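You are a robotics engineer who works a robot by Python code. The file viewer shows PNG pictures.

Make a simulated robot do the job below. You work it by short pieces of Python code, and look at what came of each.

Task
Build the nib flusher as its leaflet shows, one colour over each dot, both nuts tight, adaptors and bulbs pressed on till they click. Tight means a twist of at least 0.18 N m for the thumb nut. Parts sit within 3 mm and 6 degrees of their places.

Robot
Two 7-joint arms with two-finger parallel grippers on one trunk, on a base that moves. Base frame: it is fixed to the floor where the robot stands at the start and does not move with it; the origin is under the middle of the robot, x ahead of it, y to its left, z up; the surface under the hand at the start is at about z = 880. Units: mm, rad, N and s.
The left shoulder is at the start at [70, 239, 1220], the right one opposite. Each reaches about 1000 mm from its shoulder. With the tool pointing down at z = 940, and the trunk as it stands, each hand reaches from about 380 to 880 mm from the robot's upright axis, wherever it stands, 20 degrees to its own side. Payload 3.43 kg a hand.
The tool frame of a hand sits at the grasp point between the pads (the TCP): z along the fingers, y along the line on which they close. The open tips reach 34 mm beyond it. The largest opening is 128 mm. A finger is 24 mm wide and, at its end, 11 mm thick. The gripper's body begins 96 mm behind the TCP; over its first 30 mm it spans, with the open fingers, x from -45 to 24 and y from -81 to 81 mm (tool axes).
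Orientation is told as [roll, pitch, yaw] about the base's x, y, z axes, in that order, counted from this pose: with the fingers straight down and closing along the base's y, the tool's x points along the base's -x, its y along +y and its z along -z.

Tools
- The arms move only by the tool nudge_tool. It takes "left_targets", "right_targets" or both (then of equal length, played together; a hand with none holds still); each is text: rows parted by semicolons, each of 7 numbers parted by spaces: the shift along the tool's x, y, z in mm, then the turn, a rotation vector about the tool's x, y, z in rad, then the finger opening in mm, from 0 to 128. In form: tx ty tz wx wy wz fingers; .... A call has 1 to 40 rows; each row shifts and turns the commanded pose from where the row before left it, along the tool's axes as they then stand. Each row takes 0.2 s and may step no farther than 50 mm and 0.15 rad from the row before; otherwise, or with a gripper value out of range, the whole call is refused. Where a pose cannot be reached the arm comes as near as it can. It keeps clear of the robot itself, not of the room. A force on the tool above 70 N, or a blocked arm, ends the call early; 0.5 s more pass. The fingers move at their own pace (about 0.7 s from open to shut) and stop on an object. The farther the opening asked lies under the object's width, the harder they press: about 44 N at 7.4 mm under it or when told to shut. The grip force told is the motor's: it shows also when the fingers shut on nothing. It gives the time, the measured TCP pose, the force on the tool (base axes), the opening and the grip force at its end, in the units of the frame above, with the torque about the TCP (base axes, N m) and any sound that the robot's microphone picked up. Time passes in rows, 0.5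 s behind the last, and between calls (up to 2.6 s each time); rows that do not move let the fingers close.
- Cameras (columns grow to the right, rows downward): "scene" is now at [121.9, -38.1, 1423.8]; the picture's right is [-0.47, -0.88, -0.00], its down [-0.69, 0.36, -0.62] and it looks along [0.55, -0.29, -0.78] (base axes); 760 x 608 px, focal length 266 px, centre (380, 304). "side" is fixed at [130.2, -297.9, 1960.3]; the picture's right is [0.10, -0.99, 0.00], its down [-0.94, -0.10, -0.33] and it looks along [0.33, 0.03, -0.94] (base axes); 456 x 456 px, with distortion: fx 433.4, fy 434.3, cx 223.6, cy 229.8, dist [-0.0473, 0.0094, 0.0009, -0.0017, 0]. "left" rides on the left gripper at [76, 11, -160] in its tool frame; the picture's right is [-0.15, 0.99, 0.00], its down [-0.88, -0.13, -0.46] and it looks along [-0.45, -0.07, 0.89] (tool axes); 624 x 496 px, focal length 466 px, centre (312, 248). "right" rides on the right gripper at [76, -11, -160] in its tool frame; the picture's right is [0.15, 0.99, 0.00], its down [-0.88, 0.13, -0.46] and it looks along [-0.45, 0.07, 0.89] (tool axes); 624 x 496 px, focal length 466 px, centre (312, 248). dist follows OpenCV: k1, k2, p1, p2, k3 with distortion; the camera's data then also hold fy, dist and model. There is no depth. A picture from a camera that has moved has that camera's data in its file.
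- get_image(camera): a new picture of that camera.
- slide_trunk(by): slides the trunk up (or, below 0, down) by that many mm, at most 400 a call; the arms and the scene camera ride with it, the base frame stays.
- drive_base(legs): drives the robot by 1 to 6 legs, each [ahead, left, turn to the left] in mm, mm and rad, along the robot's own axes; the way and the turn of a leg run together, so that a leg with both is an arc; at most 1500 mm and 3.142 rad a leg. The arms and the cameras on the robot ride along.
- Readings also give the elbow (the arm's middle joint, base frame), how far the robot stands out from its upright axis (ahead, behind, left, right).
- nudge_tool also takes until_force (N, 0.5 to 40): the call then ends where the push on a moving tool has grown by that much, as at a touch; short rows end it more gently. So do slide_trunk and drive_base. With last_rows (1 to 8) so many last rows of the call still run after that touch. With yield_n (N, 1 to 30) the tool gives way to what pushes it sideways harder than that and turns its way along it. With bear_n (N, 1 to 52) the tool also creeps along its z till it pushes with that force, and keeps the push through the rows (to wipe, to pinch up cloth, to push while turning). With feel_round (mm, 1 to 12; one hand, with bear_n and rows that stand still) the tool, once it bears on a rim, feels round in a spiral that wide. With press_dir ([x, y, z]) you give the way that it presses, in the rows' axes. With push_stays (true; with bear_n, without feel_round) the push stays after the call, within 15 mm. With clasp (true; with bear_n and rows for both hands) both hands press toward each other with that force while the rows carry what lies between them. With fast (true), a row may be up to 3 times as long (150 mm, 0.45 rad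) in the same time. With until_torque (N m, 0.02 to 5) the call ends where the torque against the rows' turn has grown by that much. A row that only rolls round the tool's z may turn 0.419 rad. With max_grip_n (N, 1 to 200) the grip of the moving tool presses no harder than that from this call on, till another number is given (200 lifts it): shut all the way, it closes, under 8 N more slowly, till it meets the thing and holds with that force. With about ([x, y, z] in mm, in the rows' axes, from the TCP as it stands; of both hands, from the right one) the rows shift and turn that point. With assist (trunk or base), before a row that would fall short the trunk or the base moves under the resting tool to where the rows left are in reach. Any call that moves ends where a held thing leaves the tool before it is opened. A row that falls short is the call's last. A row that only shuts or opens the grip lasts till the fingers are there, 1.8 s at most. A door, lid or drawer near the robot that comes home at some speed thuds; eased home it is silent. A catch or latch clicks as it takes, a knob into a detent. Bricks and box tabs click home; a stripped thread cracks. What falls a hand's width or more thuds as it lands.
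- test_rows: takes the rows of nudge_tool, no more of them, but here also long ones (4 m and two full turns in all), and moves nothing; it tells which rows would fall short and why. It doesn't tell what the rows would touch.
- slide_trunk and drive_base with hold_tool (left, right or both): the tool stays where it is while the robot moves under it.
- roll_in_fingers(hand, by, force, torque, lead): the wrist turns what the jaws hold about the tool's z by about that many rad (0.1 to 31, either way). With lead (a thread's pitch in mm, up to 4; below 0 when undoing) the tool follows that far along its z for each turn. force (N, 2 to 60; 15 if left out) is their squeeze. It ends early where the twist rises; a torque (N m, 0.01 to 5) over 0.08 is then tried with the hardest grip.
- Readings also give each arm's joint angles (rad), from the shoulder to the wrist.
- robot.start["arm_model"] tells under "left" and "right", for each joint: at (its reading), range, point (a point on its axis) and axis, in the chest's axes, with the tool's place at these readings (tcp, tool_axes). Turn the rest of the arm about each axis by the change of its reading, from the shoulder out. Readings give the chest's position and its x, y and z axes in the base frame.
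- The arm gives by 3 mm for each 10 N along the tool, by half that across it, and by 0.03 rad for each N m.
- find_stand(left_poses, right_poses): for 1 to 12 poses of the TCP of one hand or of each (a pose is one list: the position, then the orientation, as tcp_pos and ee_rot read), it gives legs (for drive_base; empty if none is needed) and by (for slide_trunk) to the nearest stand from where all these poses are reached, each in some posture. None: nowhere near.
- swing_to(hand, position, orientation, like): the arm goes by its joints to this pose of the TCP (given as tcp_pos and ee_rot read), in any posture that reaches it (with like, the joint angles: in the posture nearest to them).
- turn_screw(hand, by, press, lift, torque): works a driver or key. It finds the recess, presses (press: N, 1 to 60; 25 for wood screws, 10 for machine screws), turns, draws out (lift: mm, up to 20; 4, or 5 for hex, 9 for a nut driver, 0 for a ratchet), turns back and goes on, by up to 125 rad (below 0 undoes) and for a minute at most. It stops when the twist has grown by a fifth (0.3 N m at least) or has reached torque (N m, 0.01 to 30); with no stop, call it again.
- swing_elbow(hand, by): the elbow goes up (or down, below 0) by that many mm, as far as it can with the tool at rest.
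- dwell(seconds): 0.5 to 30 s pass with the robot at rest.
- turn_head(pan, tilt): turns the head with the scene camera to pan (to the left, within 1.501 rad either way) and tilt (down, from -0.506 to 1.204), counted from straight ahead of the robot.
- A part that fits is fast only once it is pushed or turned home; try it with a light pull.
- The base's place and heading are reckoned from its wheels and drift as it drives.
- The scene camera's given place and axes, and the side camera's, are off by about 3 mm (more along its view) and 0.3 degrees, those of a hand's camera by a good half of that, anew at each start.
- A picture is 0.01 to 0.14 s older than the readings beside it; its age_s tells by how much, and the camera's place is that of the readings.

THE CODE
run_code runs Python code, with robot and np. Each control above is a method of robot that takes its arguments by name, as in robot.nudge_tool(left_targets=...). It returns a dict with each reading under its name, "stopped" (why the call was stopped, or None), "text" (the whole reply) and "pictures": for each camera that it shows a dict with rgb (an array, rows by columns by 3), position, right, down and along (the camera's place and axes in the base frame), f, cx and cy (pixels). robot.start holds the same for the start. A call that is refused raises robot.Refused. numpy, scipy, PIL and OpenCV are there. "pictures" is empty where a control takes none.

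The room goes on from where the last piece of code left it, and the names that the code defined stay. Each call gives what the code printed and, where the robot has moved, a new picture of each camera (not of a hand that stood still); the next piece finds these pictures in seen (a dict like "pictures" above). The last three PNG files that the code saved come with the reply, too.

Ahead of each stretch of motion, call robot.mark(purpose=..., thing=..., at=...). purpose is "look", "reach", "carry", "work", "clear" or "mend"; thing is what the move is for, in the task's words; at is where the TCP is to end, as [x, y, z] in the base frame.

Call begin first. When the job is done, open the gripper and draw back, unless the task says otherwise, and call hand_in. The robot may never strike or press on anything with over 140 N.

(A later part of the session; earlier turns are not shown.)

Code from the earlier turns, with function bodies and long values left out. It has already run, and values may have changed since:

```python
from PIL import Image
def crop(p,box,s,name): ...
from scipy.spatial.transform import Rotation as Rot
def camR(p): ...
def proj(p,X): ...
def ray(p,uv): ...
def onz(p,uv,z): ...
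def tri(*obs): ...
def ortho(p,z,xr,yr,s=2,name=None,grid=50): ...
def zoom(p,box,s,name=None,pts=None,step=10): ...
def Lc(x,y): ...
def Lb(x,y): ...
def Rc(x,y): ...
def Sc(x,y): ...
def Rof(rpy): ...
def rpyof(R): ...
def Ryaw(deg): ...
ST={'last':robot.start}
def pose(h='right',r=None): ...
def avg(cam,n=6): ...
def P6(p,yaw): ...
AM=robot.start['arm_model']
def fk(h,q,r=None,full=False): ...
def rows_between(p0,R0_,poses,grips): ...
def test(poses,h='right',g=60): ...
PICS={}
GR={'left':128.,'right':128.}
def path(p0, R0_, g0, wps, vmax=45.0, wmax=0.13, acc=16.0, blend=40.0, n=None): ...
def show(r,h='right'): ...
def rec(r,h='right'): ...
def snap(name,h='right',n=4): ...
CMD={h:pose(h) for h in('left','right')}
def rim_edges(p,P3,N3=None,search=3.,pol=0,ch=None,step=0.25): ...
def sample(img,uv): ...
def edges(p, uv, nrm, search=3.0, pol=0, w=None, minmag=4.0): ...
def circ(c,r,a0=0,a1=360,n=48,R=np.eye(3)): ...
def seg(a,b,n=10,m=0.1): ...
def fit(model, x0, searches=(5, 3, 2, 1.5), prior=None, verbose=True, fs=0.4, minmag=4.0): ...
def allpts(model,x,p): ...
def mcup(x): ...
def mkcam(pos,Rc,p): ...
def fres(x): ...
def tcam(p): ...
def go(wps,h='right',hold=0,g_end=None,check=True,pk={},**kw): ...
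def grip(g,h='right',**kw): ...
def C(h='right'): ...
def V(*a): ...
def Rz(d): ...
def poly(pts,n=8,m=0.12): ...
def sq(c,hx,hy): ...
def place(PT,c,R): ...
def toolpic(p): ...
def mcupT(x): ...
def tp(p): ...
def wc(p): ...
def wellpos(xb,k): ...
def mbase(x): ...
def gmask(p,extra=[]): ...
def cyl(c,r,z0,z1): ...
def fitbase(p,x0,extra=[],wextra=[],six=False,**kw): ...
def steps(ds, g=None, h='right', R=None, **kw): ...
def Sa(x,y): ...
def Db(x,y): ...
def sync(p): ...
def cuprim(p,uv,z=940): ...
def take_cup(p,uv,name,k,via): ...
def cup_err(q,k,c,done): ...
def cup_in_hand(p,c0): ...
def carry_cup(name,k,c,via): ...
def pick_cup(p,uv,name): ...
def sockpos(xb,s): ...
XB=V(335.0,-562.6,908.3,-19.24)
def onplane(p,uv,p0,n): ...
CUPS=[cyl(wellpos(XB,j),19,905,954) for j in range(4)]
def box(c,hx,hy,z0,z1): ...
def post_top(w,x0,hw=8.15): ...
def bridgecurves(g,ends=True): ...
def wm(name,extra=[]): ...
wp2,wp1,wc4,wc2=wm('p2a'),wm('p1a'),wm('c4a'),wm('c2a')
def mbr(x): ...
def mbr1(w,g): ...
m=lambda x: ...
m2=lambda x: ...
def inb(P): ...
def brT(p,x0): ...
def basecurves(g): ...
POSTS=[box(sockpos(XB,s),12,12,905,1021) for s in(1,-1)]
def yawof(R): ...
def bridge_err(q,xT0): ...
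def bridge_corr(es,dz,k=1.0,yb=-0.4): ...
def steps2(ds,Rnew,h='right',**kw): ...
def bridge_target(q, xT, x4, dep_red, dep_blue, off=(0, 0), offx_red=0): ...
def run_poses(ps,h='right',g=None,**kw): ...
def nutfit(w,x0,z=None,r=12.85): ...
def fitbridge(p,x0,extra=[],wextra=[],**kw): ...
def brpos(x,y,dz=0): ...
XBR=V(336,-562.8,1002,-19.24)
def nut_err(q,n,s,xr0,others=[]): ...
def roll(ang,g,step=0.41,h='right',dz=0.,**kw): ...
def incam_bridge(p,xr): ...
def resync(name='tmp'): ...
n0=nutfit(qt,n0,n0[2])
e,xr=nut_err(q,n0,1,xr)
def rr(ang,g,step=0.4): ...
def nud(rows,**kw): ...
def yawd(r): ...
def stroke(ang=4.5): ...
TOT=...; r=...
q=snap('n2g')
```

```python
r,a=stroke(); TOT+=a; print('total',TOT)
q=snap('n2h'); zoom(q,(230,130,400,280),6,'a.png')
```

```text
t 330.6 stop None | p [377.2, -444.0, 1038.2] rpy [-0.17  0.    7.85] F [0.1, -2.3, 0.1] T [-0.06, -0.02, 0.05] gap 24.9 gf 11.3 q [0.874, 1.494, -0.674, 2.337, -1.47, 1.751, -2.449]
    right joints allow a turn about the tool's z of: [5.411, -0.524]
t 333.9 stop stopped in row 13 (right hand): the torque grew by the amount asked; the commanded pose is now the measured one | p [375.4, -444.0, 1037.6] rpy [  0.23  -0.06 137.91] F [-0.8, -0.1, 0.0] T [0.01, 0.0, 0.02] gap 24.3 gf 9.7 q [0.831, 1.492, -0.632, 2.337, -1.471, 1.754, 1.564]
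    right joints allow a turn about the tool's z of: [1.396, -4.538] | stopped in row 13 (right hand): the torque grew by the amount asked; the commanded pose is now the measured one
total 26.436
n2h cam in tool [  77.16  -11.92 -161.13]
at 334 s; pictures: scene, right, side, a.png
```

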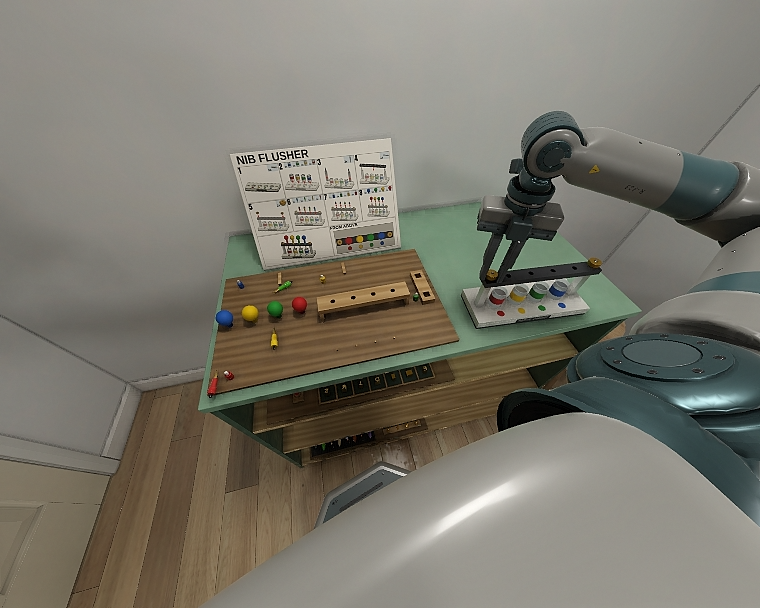

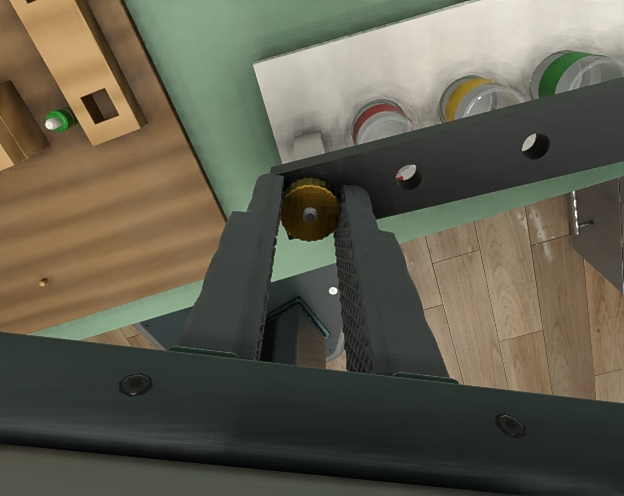

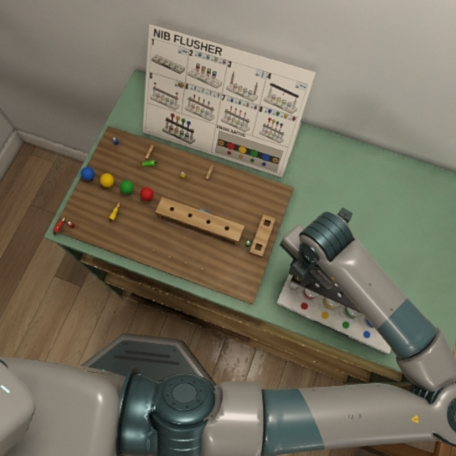

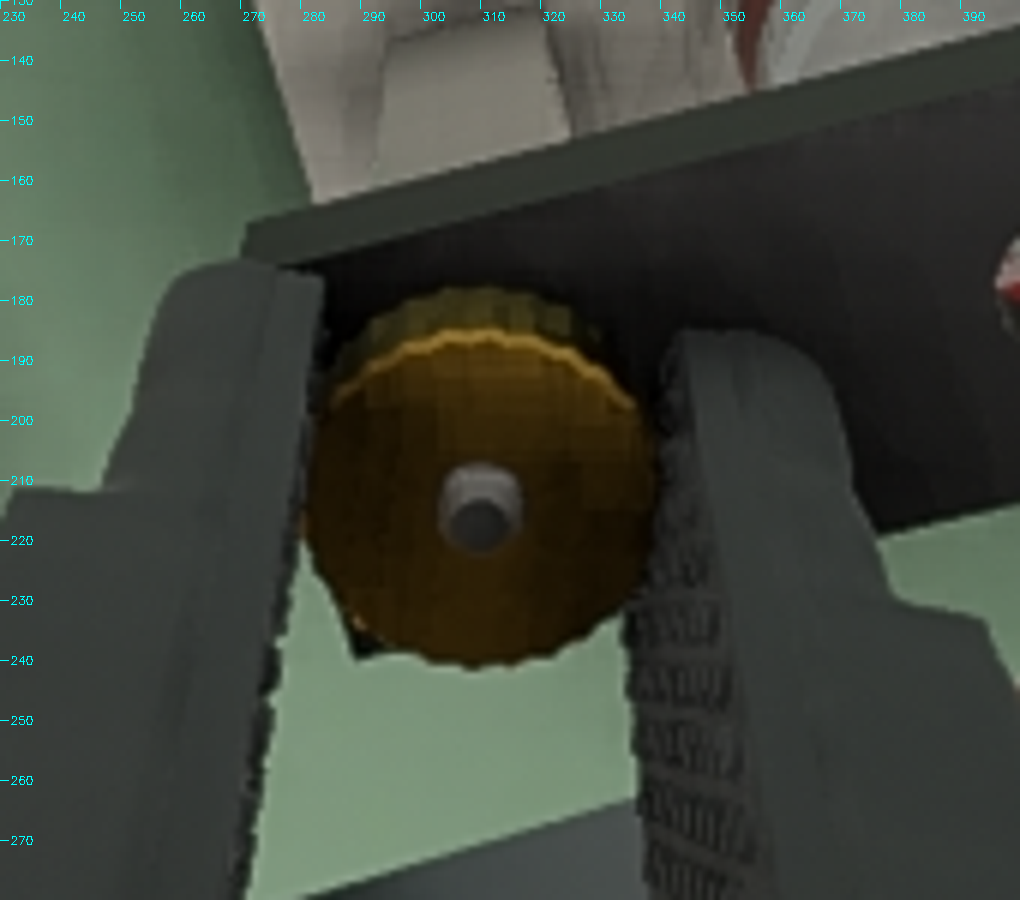

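```python
r=grip(0,max_grip_n=200); a=r['right_joint angles'][6]
r=roll(0.9,0,step=0.05,until_torque=0.24); print('turned',r['right_joint angles'][6]-a)
if r['stopped']:
    r=rec(robot.nudge_tool(right_targets='0 0 0 0 0 0.008 0; 0 0 0 0 0 0.008 0; 0 0 0 0 0 0 0; 0 0 0 0 0 0 0; 0 0 0 0 0 0 0'))
```

```text
t 334.5 stop None | p [375.4, -444.1, 1037.6] rpy [  0.29  -0.06 138.54] F [0.0, 0.4, -0.3] T [0.0, -0.01, -0.05] gap 23.2 gf 40.4 q [0.829, 1.494, -0.632, 2.337, -1.47, 1.751, 1.55]
    right joints allow a turn about the tool's z of: [1.396, -4.538]
t 335.6 stop stopped in row 3 (right hand): the torque grew by the amount asked; the commanded pose is now the measured one | p [375.3, -444.0, 1037.6] rpy [  0.11  -0.11 136.31] F [-0.6, -0.4, 0.9] T [-0.01, -0.04, -0.21] gap 23.2 gf 40.5 q [0.829, 1.492, -0.63, 2.337, -1.47, 1.754, 1.592]
    right joints allow a turn about the tool's z of: [1.396, -4.538] | stopped in row 3 (right hand): the torque grew by the amount asked; the commanded pose is now the measured one
turned 0.04200000000000004
t 336.6 stop None | p [375.2, -444.0, 1037.5] rpy [  0.23   0.   136.25] F [0.0, 1.4, 3.2] T [-0.03, -0.05, 0.17] gap 23.2 gf 40.3 q [0.827, 1.494, -0.63, 2.337, -1.471, 1.751, 1.59]
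    right joints allow a turn about the tool's z of: [1.396, -4.538]
at 337 s; pictures: scene, side
```

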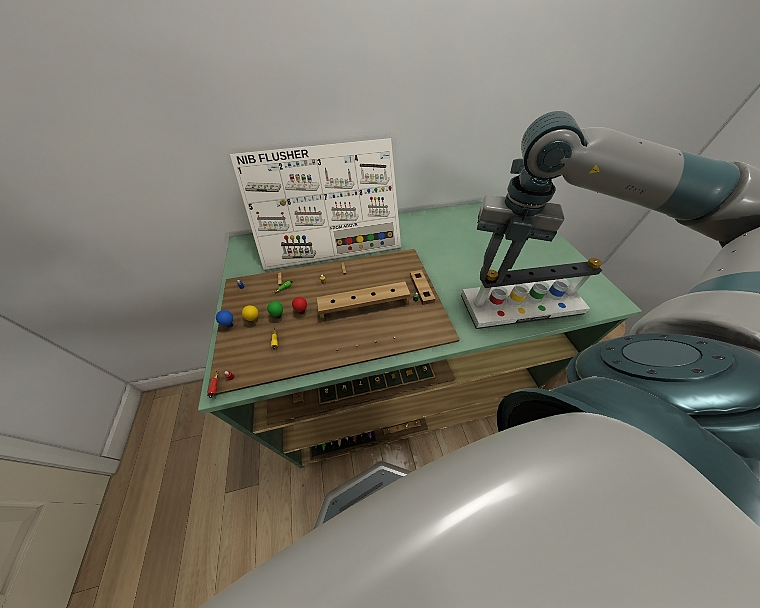

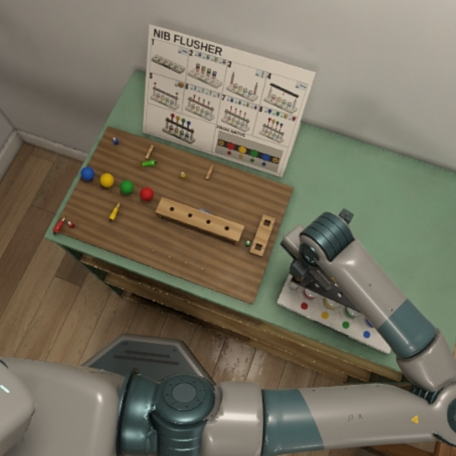

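```python
r=rec(robot.nudge_tool(right_targets='0 0 0 0 0 0.004 0; 0 0 0 0 0 0.004 0; 0 0 0 0 0 0 0; 0 0 0 0 0 0 0; 0 0 0 0 0 0 0'))
```

```text
t 337.7 stop None | p [375.9, -444.2, 1037.6] rpy [  0.29  -0.17 135.62] F [-1.4, 1.6, -0.4] T [0.05, 0.08, 0.21] gap 23.2 gf 40.2 q [0.829, 1.491, -0.63, 2.332, -1.468, 1.756, 1.6]
    right joints allow a turn about the tool's z of: [1.396, -4.538]
at 338 s; pictures: scene, side
```

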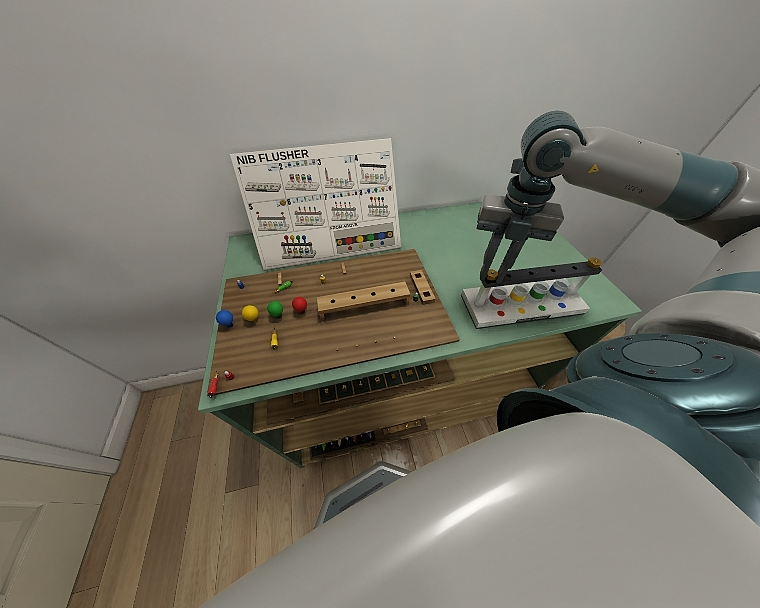

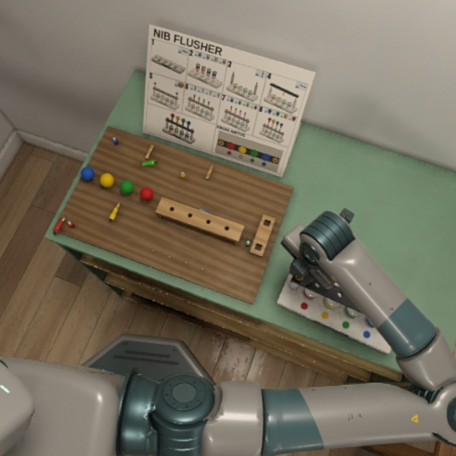

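```python
r=rec(robot.nudge_tool(right_targets='0 0 0 0 0 0.006 0; 0 0 0 0 0 0.006 0; 0 0 0 0 0 0 0; 0 0 0 0 0 0 0; 0 0 0 0 0 0 0'))
```

```text
t 338.8 stop None | p [375.3, -444.0, 1037.5] rpy [  0.29   0.06 134.93] F [-0.1, -0.6, 2.6] T [0.03, -0.02, 0.18] gap 23.2 gf 39.5 q [0.827, 1.491, -0.63, 2.337, -1.471, 1.754, 1.616]
    right joints allow a turn about the tool's z of: [1.396, -4.538]
at 339 s; pictures: scene, side
```

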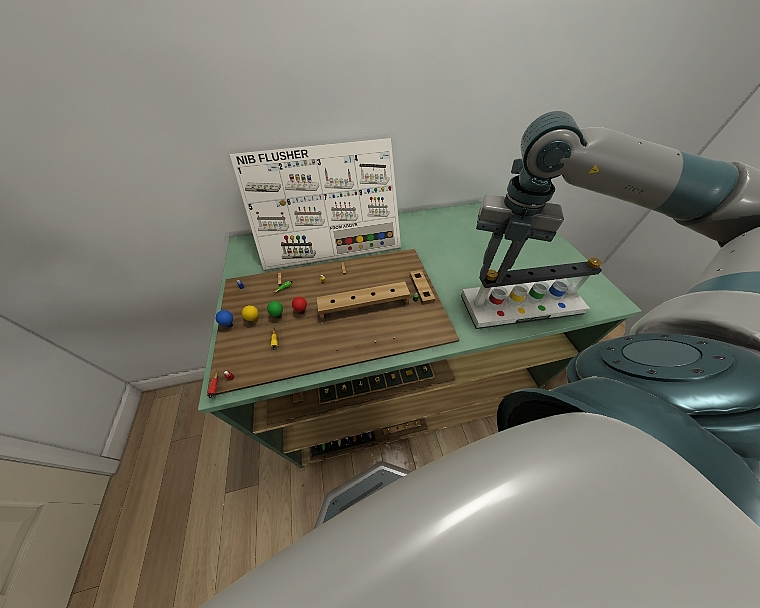

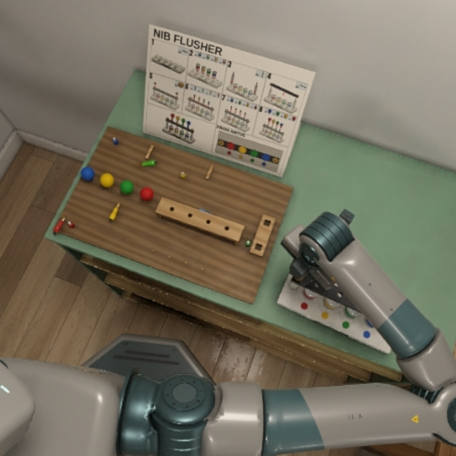

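```python
BRW=np.array([brpos(XBR,y,dz)+Rz(-19.2)@V(dx,0,0) for y in(-142,142) for dz in(1,-17) for dx in(-18,18)])
q=snap('n2i'); x4=fitbase(q,XB,[cyl((0.5,0),14,22,40)],CUPS+POSTS+[BRW],searches=(4,3,2,1.5))
for i in range(4):
    r=rec(robot.nudge_tool(right_targets='0 0 0 0 0 0.02 0; 0 0 0 0 0 0.02 0; 0 0 0 0 0 0.02 0; 0 0 0 0 0 0 0; 0 0 0 0 0 0 0'))
    if r['right_torque'][2]>=0.28: break
q=snap('n2j'); x4=fitbase(q,XB,[cyl((0.5,0),14,22,40)],CUPS+POSTS+[BRW],searches=(4,3,2,1.5))
im=np.hstack([zoom(PICS[n],(265,165,355,255),7) for n in ('n2i','n2j')]); Image.fromarray(np.clip(im.astype(float)*2,0,255).astype(np.uint8)).save('a.png')
```

```text
n2i cam in tool [  77.08  -10.32 -160.18]
code10:47: RuntimeWarning: invalid value encountered in sqrt
  try: sd=np.sqrt(np.diag(np.linalg.inv(J.T@J)))*max(0.15,1.48*np.median(np.abs(rr)))
fit [ 337.17 -608.43 1178.01  -19.16] n 1 mad 0.0 sd [      nan     -0.         nan 105043.15]
t 340.2 stop None | p [375.6, -443.9, 1037.5] rpy [  0.34   0.11 131.72] F [-1.9, -2.4, 1.6] T [0.02, 0.04, 0.35] gap 23.2 gf 40.3 q [0.829, 1.487, -0.628, 2.337, -1.473, 1.759, 1.672]
    right joints allow a turn about the tool's z of: [1.222, -4.538]
n2j cam in tool [  76.48  -10.98 -160.22]
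fit [ 334.93 -610.08 1176.09  -19.15] n 1 mad 0.0 sd [      nan       nan 5811798.1       nan]
at 340 s; pictures: scene, right, side, a.png
```

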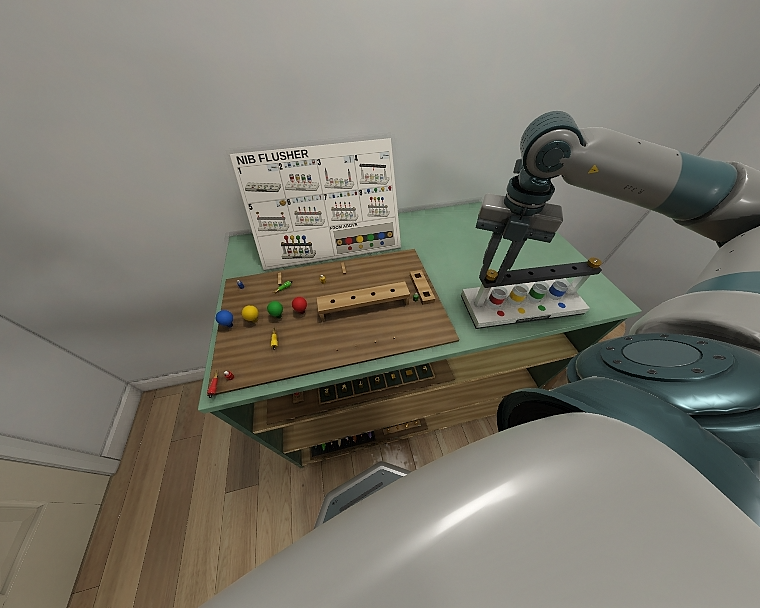

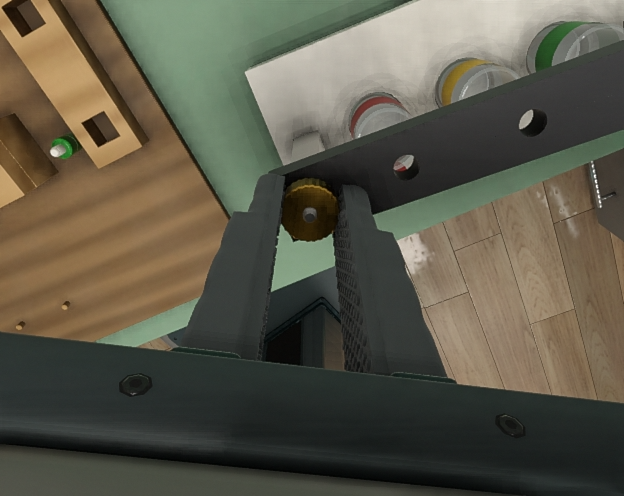

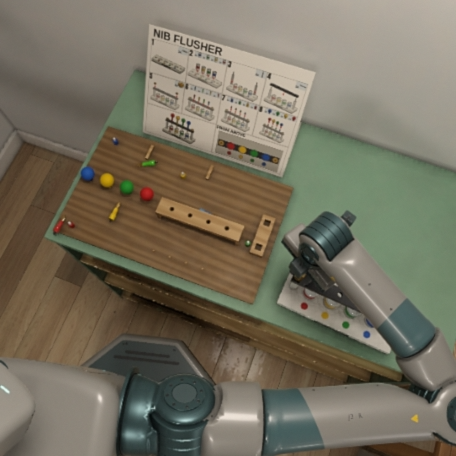

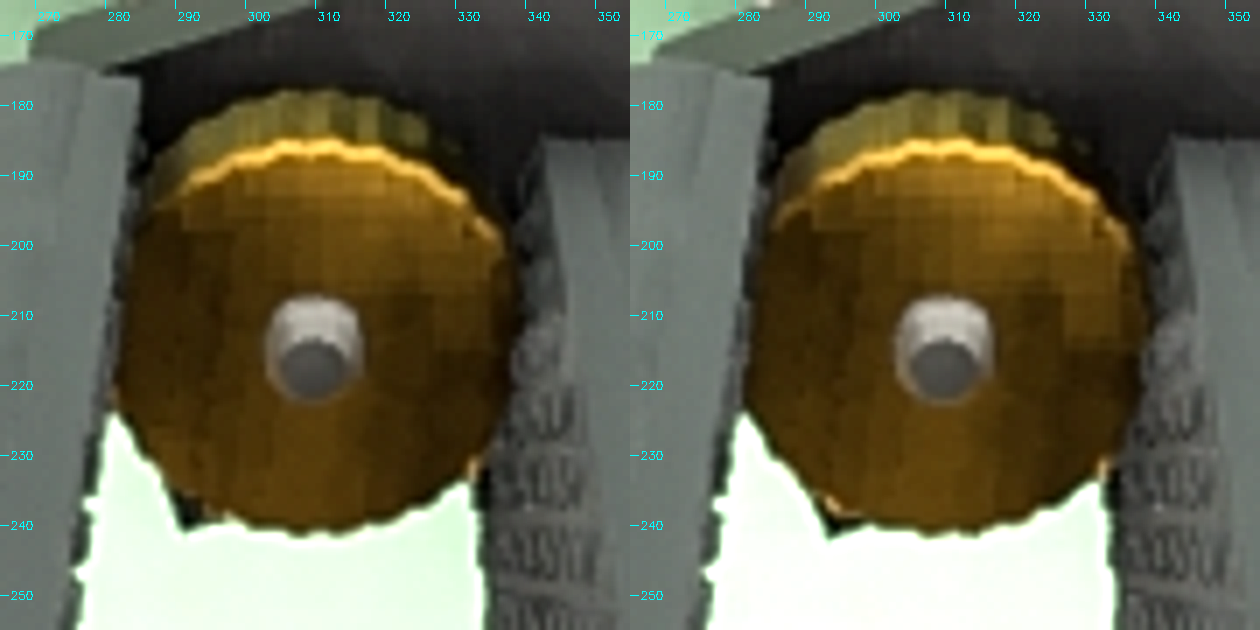

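```python
wn=wc(PICS['n2a'])
zoom(wn,(255,220,325,340),8,'a.png',step=5); zoom(wn,(455,75,605,220),7,'b.png',step=5)
g=[onz(wc4,u,895) for u in [(341.3,139.5),(355,133.5),(377.5,122.5),(412,107),(448.5,91.3)]]
print(np.array(g),[round(np.linalg.norm(g[i+1]-g[i]),1) for i in range(4)])
print('collar d',np.linalg.norm(onz(wc4,(351,122.5),895)-onz(wc4,(360,144.5),895)),'section d',np.linalg.norm(onz(wc4,(407.5,99.5),895)-onz(wc4,(414,116),895)))
RNG=np.array(AM['right']['range'])
def ik(P,R,q0,dz=0,w=None,iters=60):
    ref={'chest axes':np.eye(3).tolist(),'chest position':[3,0.5,1220.5+dz]}
    q=np.array(q0,float)
    for i in range(iters):
        p,Rr,pts,ax=fk('right',q,ref,True)
        e=np.r_[(P-p)/300,Rot.from_matrix(R@Rr.T).as_rotvec()]
        if np.linalg.norm(e)<1e-4: break
        J=np.r_[np.cross(ax,p-pts).T/300,ax.T]
        dq=J.T@np.linalg.solve(J@J.T+1e-3*np.eye(6),e); q=np.clip(q+dq*min(1,0.4/np.abs(dq).max()),RNG[:,0],RNG[:,1])
    return q,np.linalg.norm(e),pts
rng=np.random.default_rng(0)
def iks(P,R,dz=0,n=25):
    out=[]
    for i in range(n):
        q0=V(rng.uniform(0,2.4),rng.uniform(0.2,2.2),rng.uniform(-2.2,-0.5),rng.uniform(1,2.3),rng.uniform(-2.2,0),rng.uniform(0.5,1.8),rng.uniform(-2.5,2.5))
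        q,e,pts=ik(np.array(P,float),R,q0,dz)
        if e<1e-3 and q[5]>0: out.append((np.minimum(q-RNG[:,0],RNG[:,1]-q).min(),q,pts[3]))
    out.sort(key=lambda a:-a[0]); return out
def Rtilt(az,tilt,camup):
    a=V(np.cos(np.radians(az)),np.sin(np.radians(az)),0); s,c=np.sin(np.radians(tilt)),np.cos(np.radians(tilt))
    z=s*a-c*V(0,0,1); x=(c*a+s*V(0,0,1))*(1 if camup else -1); return np.stack([x,np.cross(z,x),z],1)
for q4 in (0.035,0.3,2.513):
    pts=fk('right',[1,1,-1,q4,-1,1,0],full=True)[2]; print(q4,np.linalg.norm(pts[5]-pts[1]))
def rep(n,P,R,dz):
    o=iks(P,R,dz,12); print(n,dz,len(o),*( (round(o[0][0],2),o[0][1].round(2),o[0][2].round(0)) if o else ()))
for dz in (0,120,230):
    for k in (0,1,2,3):
        for az in (-19,161):
            R=Rtilt(az,45,False); rep('ins%d az%d'%(k,az),brpos(XBR,(1.5-k)*54,8)-R[:,2]*28,R,dz)
rep('blue adaptor',(733,72,925),Ryaw(10),0)
```

```text
[[684.85 -57.38 895.  ]
 [682.95 -49.27 895.  ]
 [679.24 -36.09 895.  ]
 [674.44 -16.49 895.  ]
 [669.88   3.62 895.  ]] [np.float64(8.3), np.float64(13.7), np.float64(20.2), np.float64(20.6)]
collar d 13.54463990088283 section d 9.851398282880368
0.035 765.8691227756133
0.3 766.1392929422426
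2.513 311.08268514419007
ins0 az-19 0 0
ins0 az161 0 2 0.27 [-0.72  2.29  0.04  1.68 -0.61  1.54  0.34] [ 280. -557. 1414.]
ins1 az-19 0 0
ins1 az161 0 2 0.26 [-0.7   2.05  0.2   1.61 -0.83  1.75  0.42] [ 225. -613. 1358.]
ins2 az-19 0 0
ins2 az161 0 3 0.32 [-0.63  2.13 -0.06  1.53 -0.78  1.68  0.2 ] [ 228. -600. 1386.]
ins3 az-19 0 8 0.11 [ 0.94  2.33 -1.51  2.4  -2.47  0.38 -1.98] [-149. -570. 1383.]
ins3 az161 0 1 0.15 [-0.76  2.41 -0.48  1.43 -0.44  1.48 -0.25] [ 303. -533. 1427.]
ins0 az-19 120 0
ins0 az161 120 5 0.25 [ 1.64  1.22 -2.07  1.61 -1.07  1.76  0.64] [ 243. -629. 1339.]
ins1 az-19 120 0
ins1 az161 120 8 0.24 [ 1.77  1.26 -2.26  1.54 -1.09  1.76  0.51] [ 224. -637. 1353.]
ins2 az-19 120 11 0.07 [ 1.94  2.34 -2.22  2.44 -2.49  0.88 -2.44] [-185. -562. 1222.]
ins2 az161 120 4 0.16 [ 1.7   1.33 -2.15  1.46 -1.17  1.84  0.4 ] [ 198. -646. 1341.]
ins3 az-19 120 8 0.2 [ 1.61  2.27 -2.08  2.31 -2.51  0.59 -2.32] [-183. -584. 1317.]
ins3 az161 120 5 0.1 [ 1.6   1.38 -2.04  1.35 -1.25  1.91  0.27] [ 179. -652. 1331.]
ins0 az-19 230 0
ins0 az161 230 9 0.43 [ 1.4   1.12 -2.06  1.45 -1.11  1.58  0.53] [ 277. -609. 1401.]
ins1 az-19 230 3 0.14 [ 0.99  1.68 -2.14  2.35  2.72  0.96 -1.06] [  44. -665. 1448.]
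ins1 az161 230 10 0.32 [ 1.23  1.2  -1.83  1.39 -1.22  1.69  0.45] [ 241. -624. 1383.]
ins2 az-19 230 1 0.26 [ 0.65  1.75 -1.86  2.26  2.59  0.82 -0.9 ] [  33. -664. 1483.]
ins2 az161 230 9 0.35 [ 1.46  1.2  -2.21  1.3  -1.12  1.6   0.27] [ 246. -626. 1414.]
ins3 az-19 230 9 0.09 [ 1.91  2.29 -2.48  2.14 -2.73  0.52 -2.33] [-174. -572. 1338.]
ins3 az161 230 10 0.35 [ 1.38  1.24 -2.12  1.18 -1.17  1.66  0.15] [ 228. -633. 1405.]
blue adaptor 0 9 0.3 [ 1.48 -0.1  -1.58  0.76 -1.63  1.51 -2.45] [ 490. -162. 1185.]
at 340 s; pictures: a.png, b.png
```

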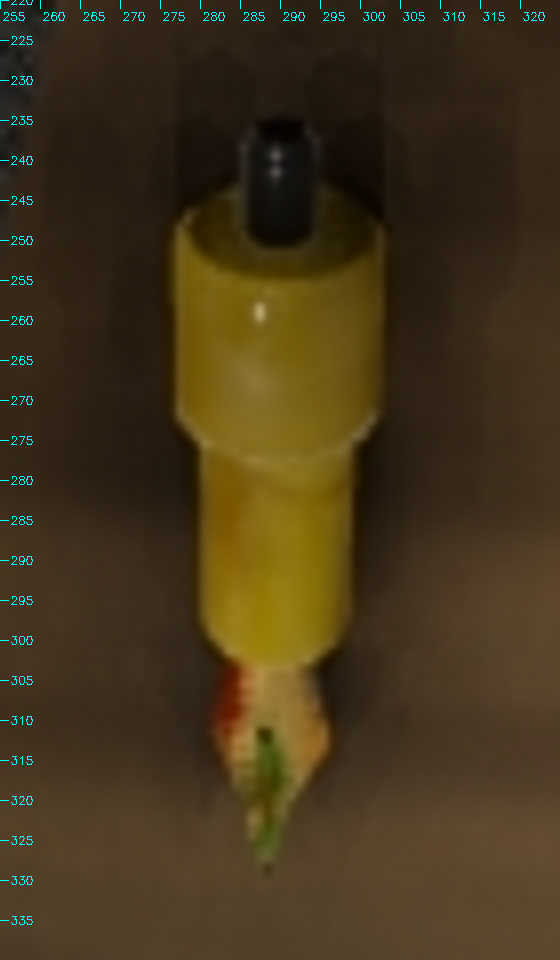

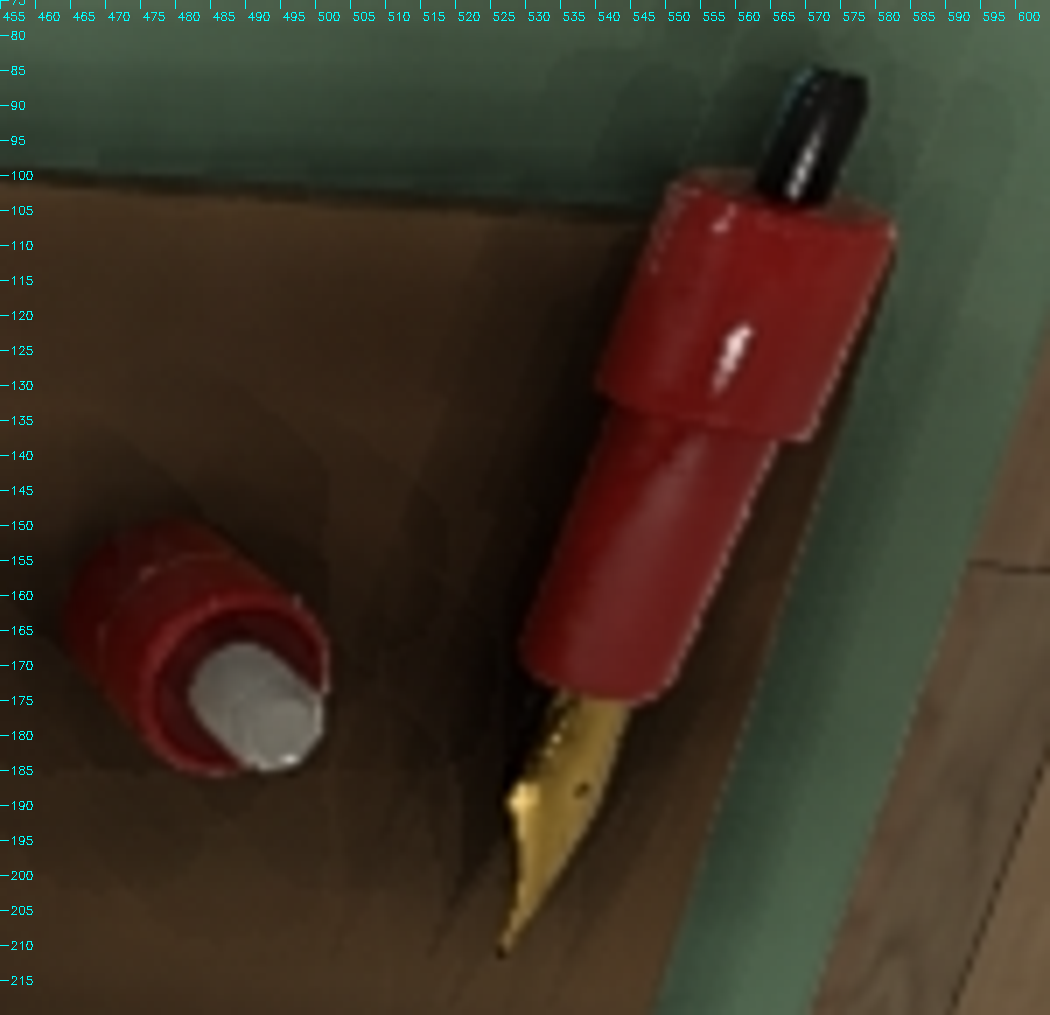

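```python
def unit(w,u_top,u_tip,z=895):
    a=onz(w,u_top,z); b=onz(w,u_tip,z+1); d=b-a; az=np.degrees(np.arctan2(d[1],d[0])); ax=V(np.cos(np.radians(az)),np.sin(np.radians(az)),0)
    print('len',np.linalg.norm(d).round(1),'az',round(az,1),'collar bottom',a+14*ax); return a+14*ax,az
U={}
U['yellow']=unit(wn,(290,248),(288,328.5)); U['red']=unit(wn,(567,103),(527,211)); U['green']=unit(wc4,(355,133.5),(448.5,91.3)); U['blue']=unit(wp2,(598.5,142.5),(509.3,133.4))
def pickpose(cb,az,tilt=45,camup=True,sc=-7,hc=1.0):
    R=Rtilt(az,tilt,camup); a=V(np.cos(np.radians(az)),np.sin(np.radians(az)),0); s,c=np.sin(np.radians(tilt)),np.cos(np.radians(tilt))
    corner=V(cb[0],cb[1],888+hc)+sc*a; return corner+12*(c*a+s*V(0,0,1))-34*R[:,2],R
AD={'red':onz(wn,(487.5,173),906),'green':V(475.7,-324.6,906),'yellow':onz(wc4,(188.7,105),906),'blue':onz(wc4,(578,190),906)}; print(AD)
PS={}
for n,(cb,az) in U.items(): PS['pick '+n]=pickpose(cb+(V(22,-6,0) if n=='blue' else 0),az)
PS['pick blue camdown']=pickpose(U['blue'][0]+V(22,-6,0),U['blue'][1],camup=False)
for k in (0,3):
    R=Rtilt(-19,45,False); PS['ins%d'%k]=(brpos(XBR,(1.5-k)*54,18)-R[:,2]*26,R); PS['vert%d'%k]=(brpos(XBR,(1.5-k)*54,70),Ryaw(-40))
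PS['ad blue']=(AD['blue']+V(0,0,20),Ryaw(-19)); PS['ad red']=(AD['red']+V(0,0,20),Ryaw(-19))
def stand_eval(dx,dy,hd,dz,verbose=False):
    Rh=Rz(-hd); out={}
    for n,(P,R) in PS.items():
        o=iks(Rh@(P-V(dx,dy,0)),Rh@R,dz,6); out[n]=round(o[0][0],2) if o else -1
        if verbose and o: print(n,out[n],o[0][1].round(2),(Rz(hd)@o[0][2]+V(dx,dy,0)).round(0))
    return out
for st_ in [(-50,120,0,0),(-40,170,0,0),(-60,150,0,60),(0,200,0,0),(-20,150,-15,0)]:
    print(st_,stand_eval(*st_))
```

```text
len 52.4 az -13.5 collar bottom [519.21  36.68 895.  ]
len 53.7 az -19.1 collar bottom [469.69 176.19 895.  ]
len 54.3 az 104.1 collar bottom [679.53 -35.7  895.  ]
len 58.9 az -101.7 collar bottom [ 551.81 -197.52  895.  ]
{'red': array([479.06, 140.76, 906.  ]), 'green': array([ 475.7, -324.6,  906. ]), 'yellow': array([ 649.16, -133.19,  906.  ]), 'blue': array([735.81,  70.42, 906.  ])}
(-50, 120, 0, 0) {'pick yellow': np.float64(0.19), 'pick red': np.float64(0.17), 'pick green': np.float64(0.63), 'pick blue': np.float64(0.0), 'pick blue camdown': np.float64(0.06), 'ins0': np.float64(0.13), 'vert0': np.float64(0.35), 'ins3': np.float64(0.21), 'vert3': np.float64(0.32), 'ad blue': np.float64(0.38), 'ad red': np.float64(0.64)}
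(-40, 170, 0, 0) {'pick yellow': np.float64(0.16), 'pick red': np.float64(0.3), 'pick green': np.float64(0.59), 'pick blue': np.float64(0.0), 'pick blue camdown': np.float64(0.3), 'ins0': np.float64(0.25), 'vert0': np.float64(0.44), 'ins3': np.float64(0.34), 'vert3': np.float64(0.18), 'ad blue': np.float64(0.56), 'ad red': np.float64(0.6)}
(-60, 150, 0, 60) {'pick yellow': np.float64(0.26), 'pick red': np.float64(0.0), 'pick green': np.float64(0.5), 'pick blue': np.float64(0.17), 'pick blue camdown': np.float64(0.2), 'ins0': np.float64(0.24), 'vert0': np.float64(0.43), 'ins3': np.float64(0.06), 'vert3': np.float64(0.28), 'ad blue': np.float64(0.44), 'ad red': np.float64(0.69)}
(0, 200, 0, 0) {'pick yellow': np.float64(0.03), 'pick red': np.float64(0.19), 'pick green': np.float64(0.71), 'pick blue': np.float64(0.15), 'pick blue camdown': np.float64(0.25), 'ins0': np.float64(0.29), 'vert0': np.float64(0.4), 'ins3': np.float64(0.37), 'vert3': np.float64(0.1), 'ad blue': np.float64(0.66), 'ad red': np.float64(0.43)}
(-20, 150, -15, 0) {'pick yellow': np.float64(0.29), 'pick red': np.float64(0.09), 'pick green': np.float64(0.37), 'pick blue': np.float64(0.21), 'pick blue camdown': np.float64(0.16), 'ins0': np.float64(0.23), 'vert0': np.float64(0.34), 'ins3': np.float64(0.36), 'vert3': np.float64(0.28), 'ad blue': -1, 'ad red': np.float64(0.4)}
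at 340 s; pictures: none, as the robot has not moved
```

```python
def Ro(az,tilt,roll): return Rtilt(az,tilt,True)@Rz(roll)
S1=avg('scene',6); D1=avg('side',6); t,Rt=tp(PICS['n2j'])
pts=[t+Rt@V(x,y,z) for x in(-45,24) for y in(-60,60) for z in(-96,-126,-160)]
zoom(S1,(450,100,630,290),6,'a.png',pts)
sh=V(50,-150,0)
def seq(wps,p0,o0):
    out=[]
    for p,o in wps:
        n=max(1,int(np.ceil(np.abs(V(*o)-V(*o0)).max()/45)))
        for i in range(1,n+1): out.append((p0+(V(*p)-p0)*i/n,Ro(*(V(*o0)+(V(*o)-V(*o0))*i/n))))
        p0,o0=V(*p),o
    return out
p0=pose()[0]; o0=(-13.5,0,35)
print(np.degrees(Rot.from_matrix(Ro(*o0).T@pose()[1]).as_rotvec()))
def inspose(k,dz=0): R=Rtilt(-19.2,45,False); return brpos(XBR,(1.5-k)*54,18+dz)-R[:,2]*26
for n,k in(('yellow',1),('red',0),('green',2)):
    P=PS['pick '+n][0]+sh; az=U[n][1]
    wp=[(p0+V(0,0,60),o0),(P+V(0,0,110),(az,45,0)),(P,(az,45,0)),(P+V(0,0,110),(az,45,0)),(inspose(k,70)+sh,(-19.2,45,-180)),(inspose(k)+sh,(-19.2,45,-180))]
    s_=seq(wp,p0,o0); print(n,len(s_),test(s_,g=24))
```

```text
[-0.34  0.12 -0.22]
yellow 9 right hand would fall short: row 5, 6, 7, 8, 9 (row 5: joint 4 at its end (1 is at the shoulder); short by 70.0 mm and 0.367 rad; another posture of the arm reaches the last pose; with assist the robot looks for a place from which the rows are in reach)
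red 9 right hand would fall short: row 2, 5, 6, 7, 8, 9 (row 2: joint 4 at its end (1 is at the shoulder); short by 345.0 mm and 0.646 rad; another posture of the arm reaches the last pose; with assist the robot looks for a place from which the rows are in reach)
green 11 every row is in reach
at 340 s; pictures: scene, side, a.png
```

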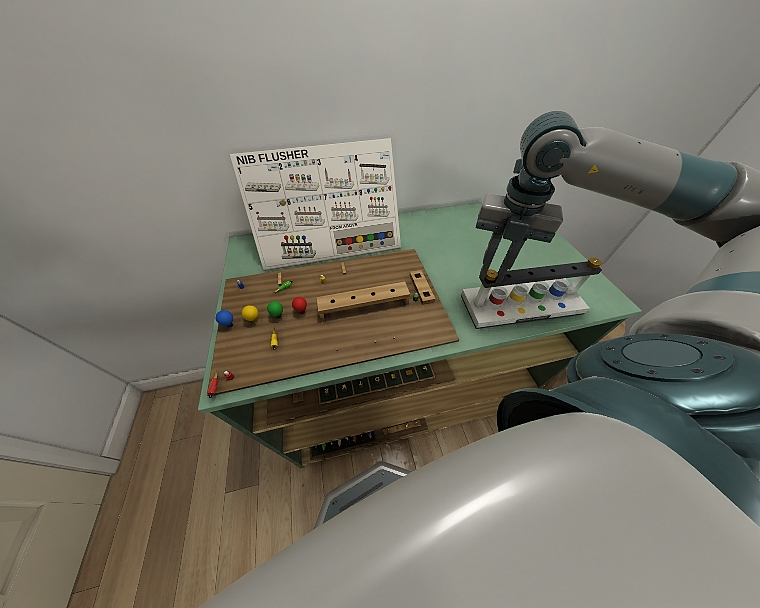

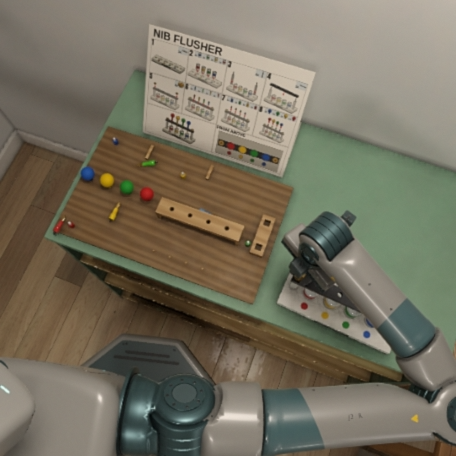

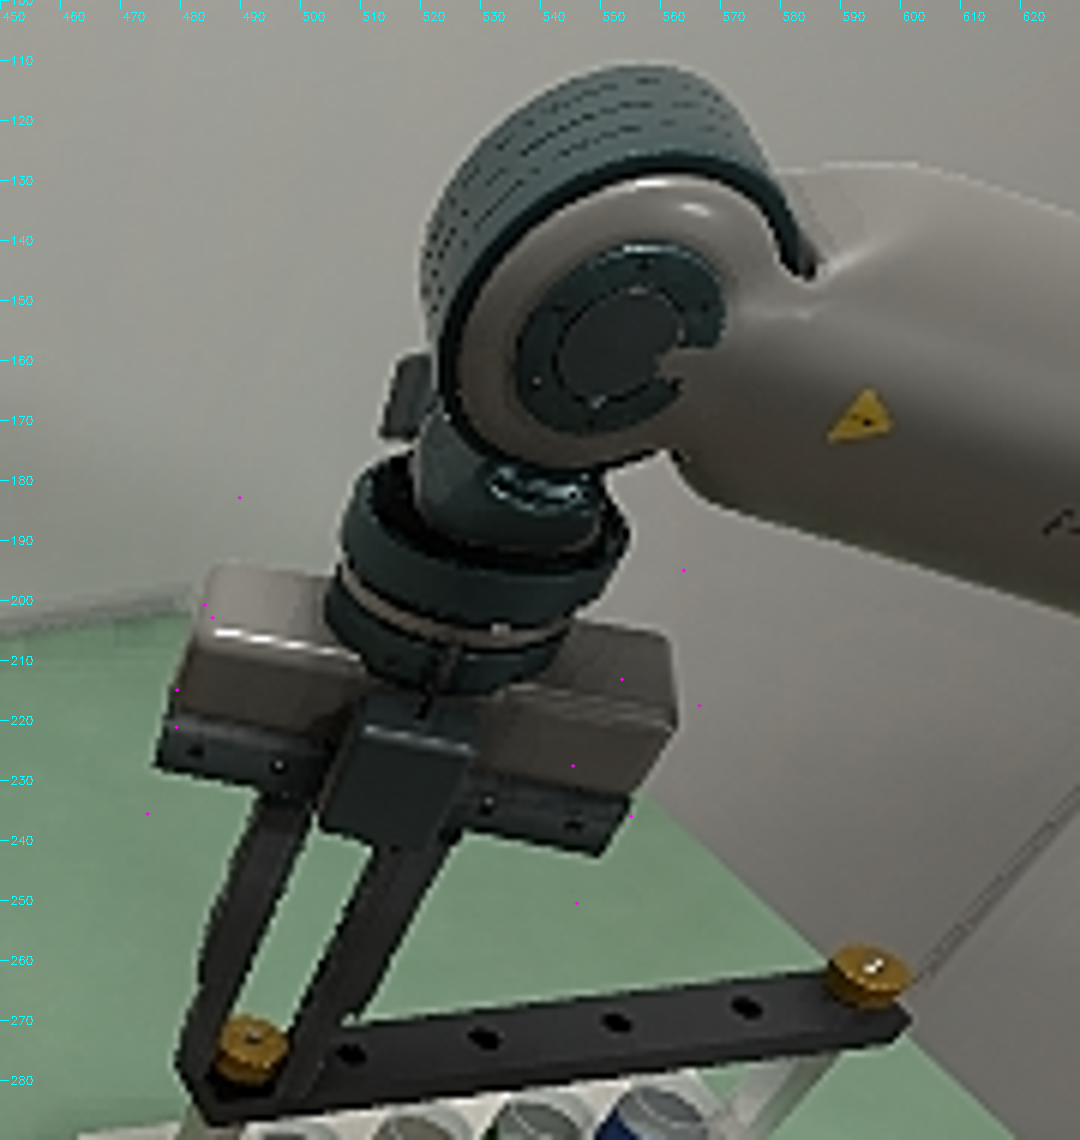

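```python
VIA=V(590,-200,1085)
for n,k in(('yellow',1),('red',0)):
    P=PS['pick '+n][0]+sh; az=U[n][1]
    wp=[(p0+V(0,0,60),o0),(VIA+sh+V(-60,0,0),(az,25,15)),(P+V(0,0,80),(az,45,0)),(P,(az,45,0)),(P+V(0,0,90),(az,45,0)),(VIA+sh,(-17,45,-90)),(inspose(k,70)+sh,(-19.2,45,-180)),(inspose(k)+sh,(-19.2,45,-180))]
    s_=seq(wp,p0,o0); print(n,len(s_),test(s_,g=24))
P=PS['pick blue'][0]+sh; az=U['blue'][1]
for roll0,roll1 in((0,-180),(-180,0),(-180,-360)):
    wp=[(p0+V(0,0,60),o0),(P+V(0,0,110),(az,45,roll0)),(P,(az,45,roll0)),(P+V(0,0,110),(az,45,roll0)),(VIA+sh,(-60,45,(roll0+roll1)/2)),(inspose(3,70)+sh,(-19.2,45,roll1)),(inspose(3)+sh,(-19.2,45,roll1))]
    s_=seq(wp,p0,o0)
    try: print('blue',roll0,roll1,len(s_),test(s_,g=24))
    except Exception as e: print(e)
```

```text
yellow 10 every row is in reach
red 10 every row is in reach
blue 0 -180 10 every row is in reach
blue -180 0 13 every row is in reach
blue -180 -360 13 right hand would fall short: row 11, 12, 13 (row 11: joint 3, 7 at its end (1 is at the shoulder); short by 122.0 mm and 0.506 rad; another posture of the arm reaches the last pose; with assist the robot looks for a place from which the rows are in reach)
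at 340 s; pictures: scene, side
```

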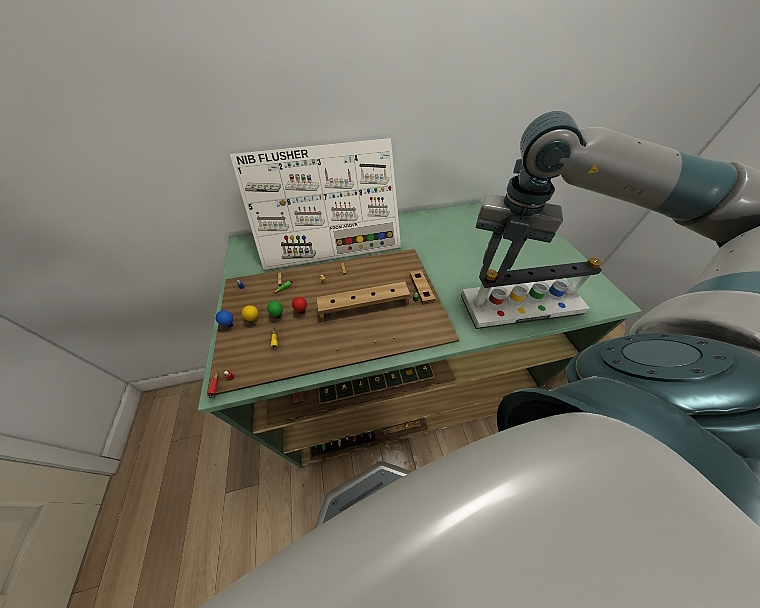

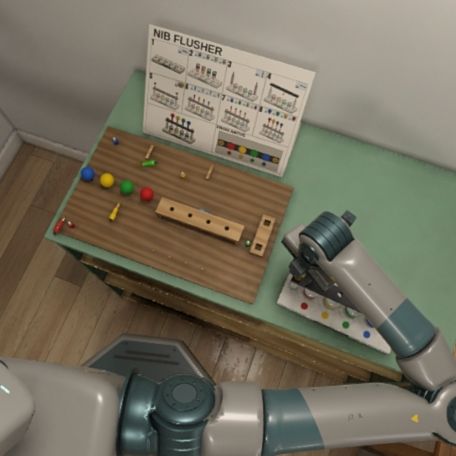

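```python
robot.mark(purpose='clear',thing='thumb nut',at=(C()+V(0,0,55)).tolist())
grip(38); q=resync('n2k')
go([(C()+V(0,0,58),CMD['right'][1],38)])
pb=pose()[0]
robot.mark(purpose='reach',thing='yellow nib unit',at=(pb+V(-50,150,0)).tolist())
r=rec(robot.drive_base(legs=[[-50,150,0]])); print(r['robot x, y, heading'],r['chest position'])
q=resync('dr'); print(CMD['right'][0],np.degrees(rpyof(CMD['right'][1])))
```

```text
t 340.9 stop None | p [377.6, -444.3, 1037.5] rpy [  0.29   0.17 131.21] F [0.0, 0.5, 0.5] T [-0.05, -0.04, 0.0] gap 38.1 gf 0.1 q [0.829, 1.484, -0.63, 2.335, -1.475, 1.761, 1.682]
    right joints allow a turn about the tool's z of: [1.222, -4.538]
n2k cam in tool [  75.38  -12.04 -159.14]
t 342.1 stop None | p [376.0, -444.4, 1095.8] rpy [  0.29   0.17 131.32] F [-0.5, 0.1, 0.5] T [0.03, 0.03, -0.03] gap 38.1 gf 0.1 q [0.99, 1.421, -0.546, 2.295, -1.328, 1.962, 1.731]
    right joints allow a turn about the tool's z of: [1.222, -4.712]
t 343.9 stop None | p [325.8, -294.8, 1095.6] rpy [  0.52   0.11 131.15] F [0.3, 0.2, -0.3] T [-0.01, -0.01, -0.01] gap 38.1 gf 0.0 q [0.991, 1.419, -0.546, 2.295, -1.326, 1.963, 1.731]
[-50.4, 144.0, -0.003] [-47.0, 149.7, 1219.0]
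dr cam in tool [  75.42  -10.61 -162.45]
[ 325.32 -295.54 1097.53] [  0.29   0.25 131.38]
at 344 s; pictures: scene, right, left, side
```

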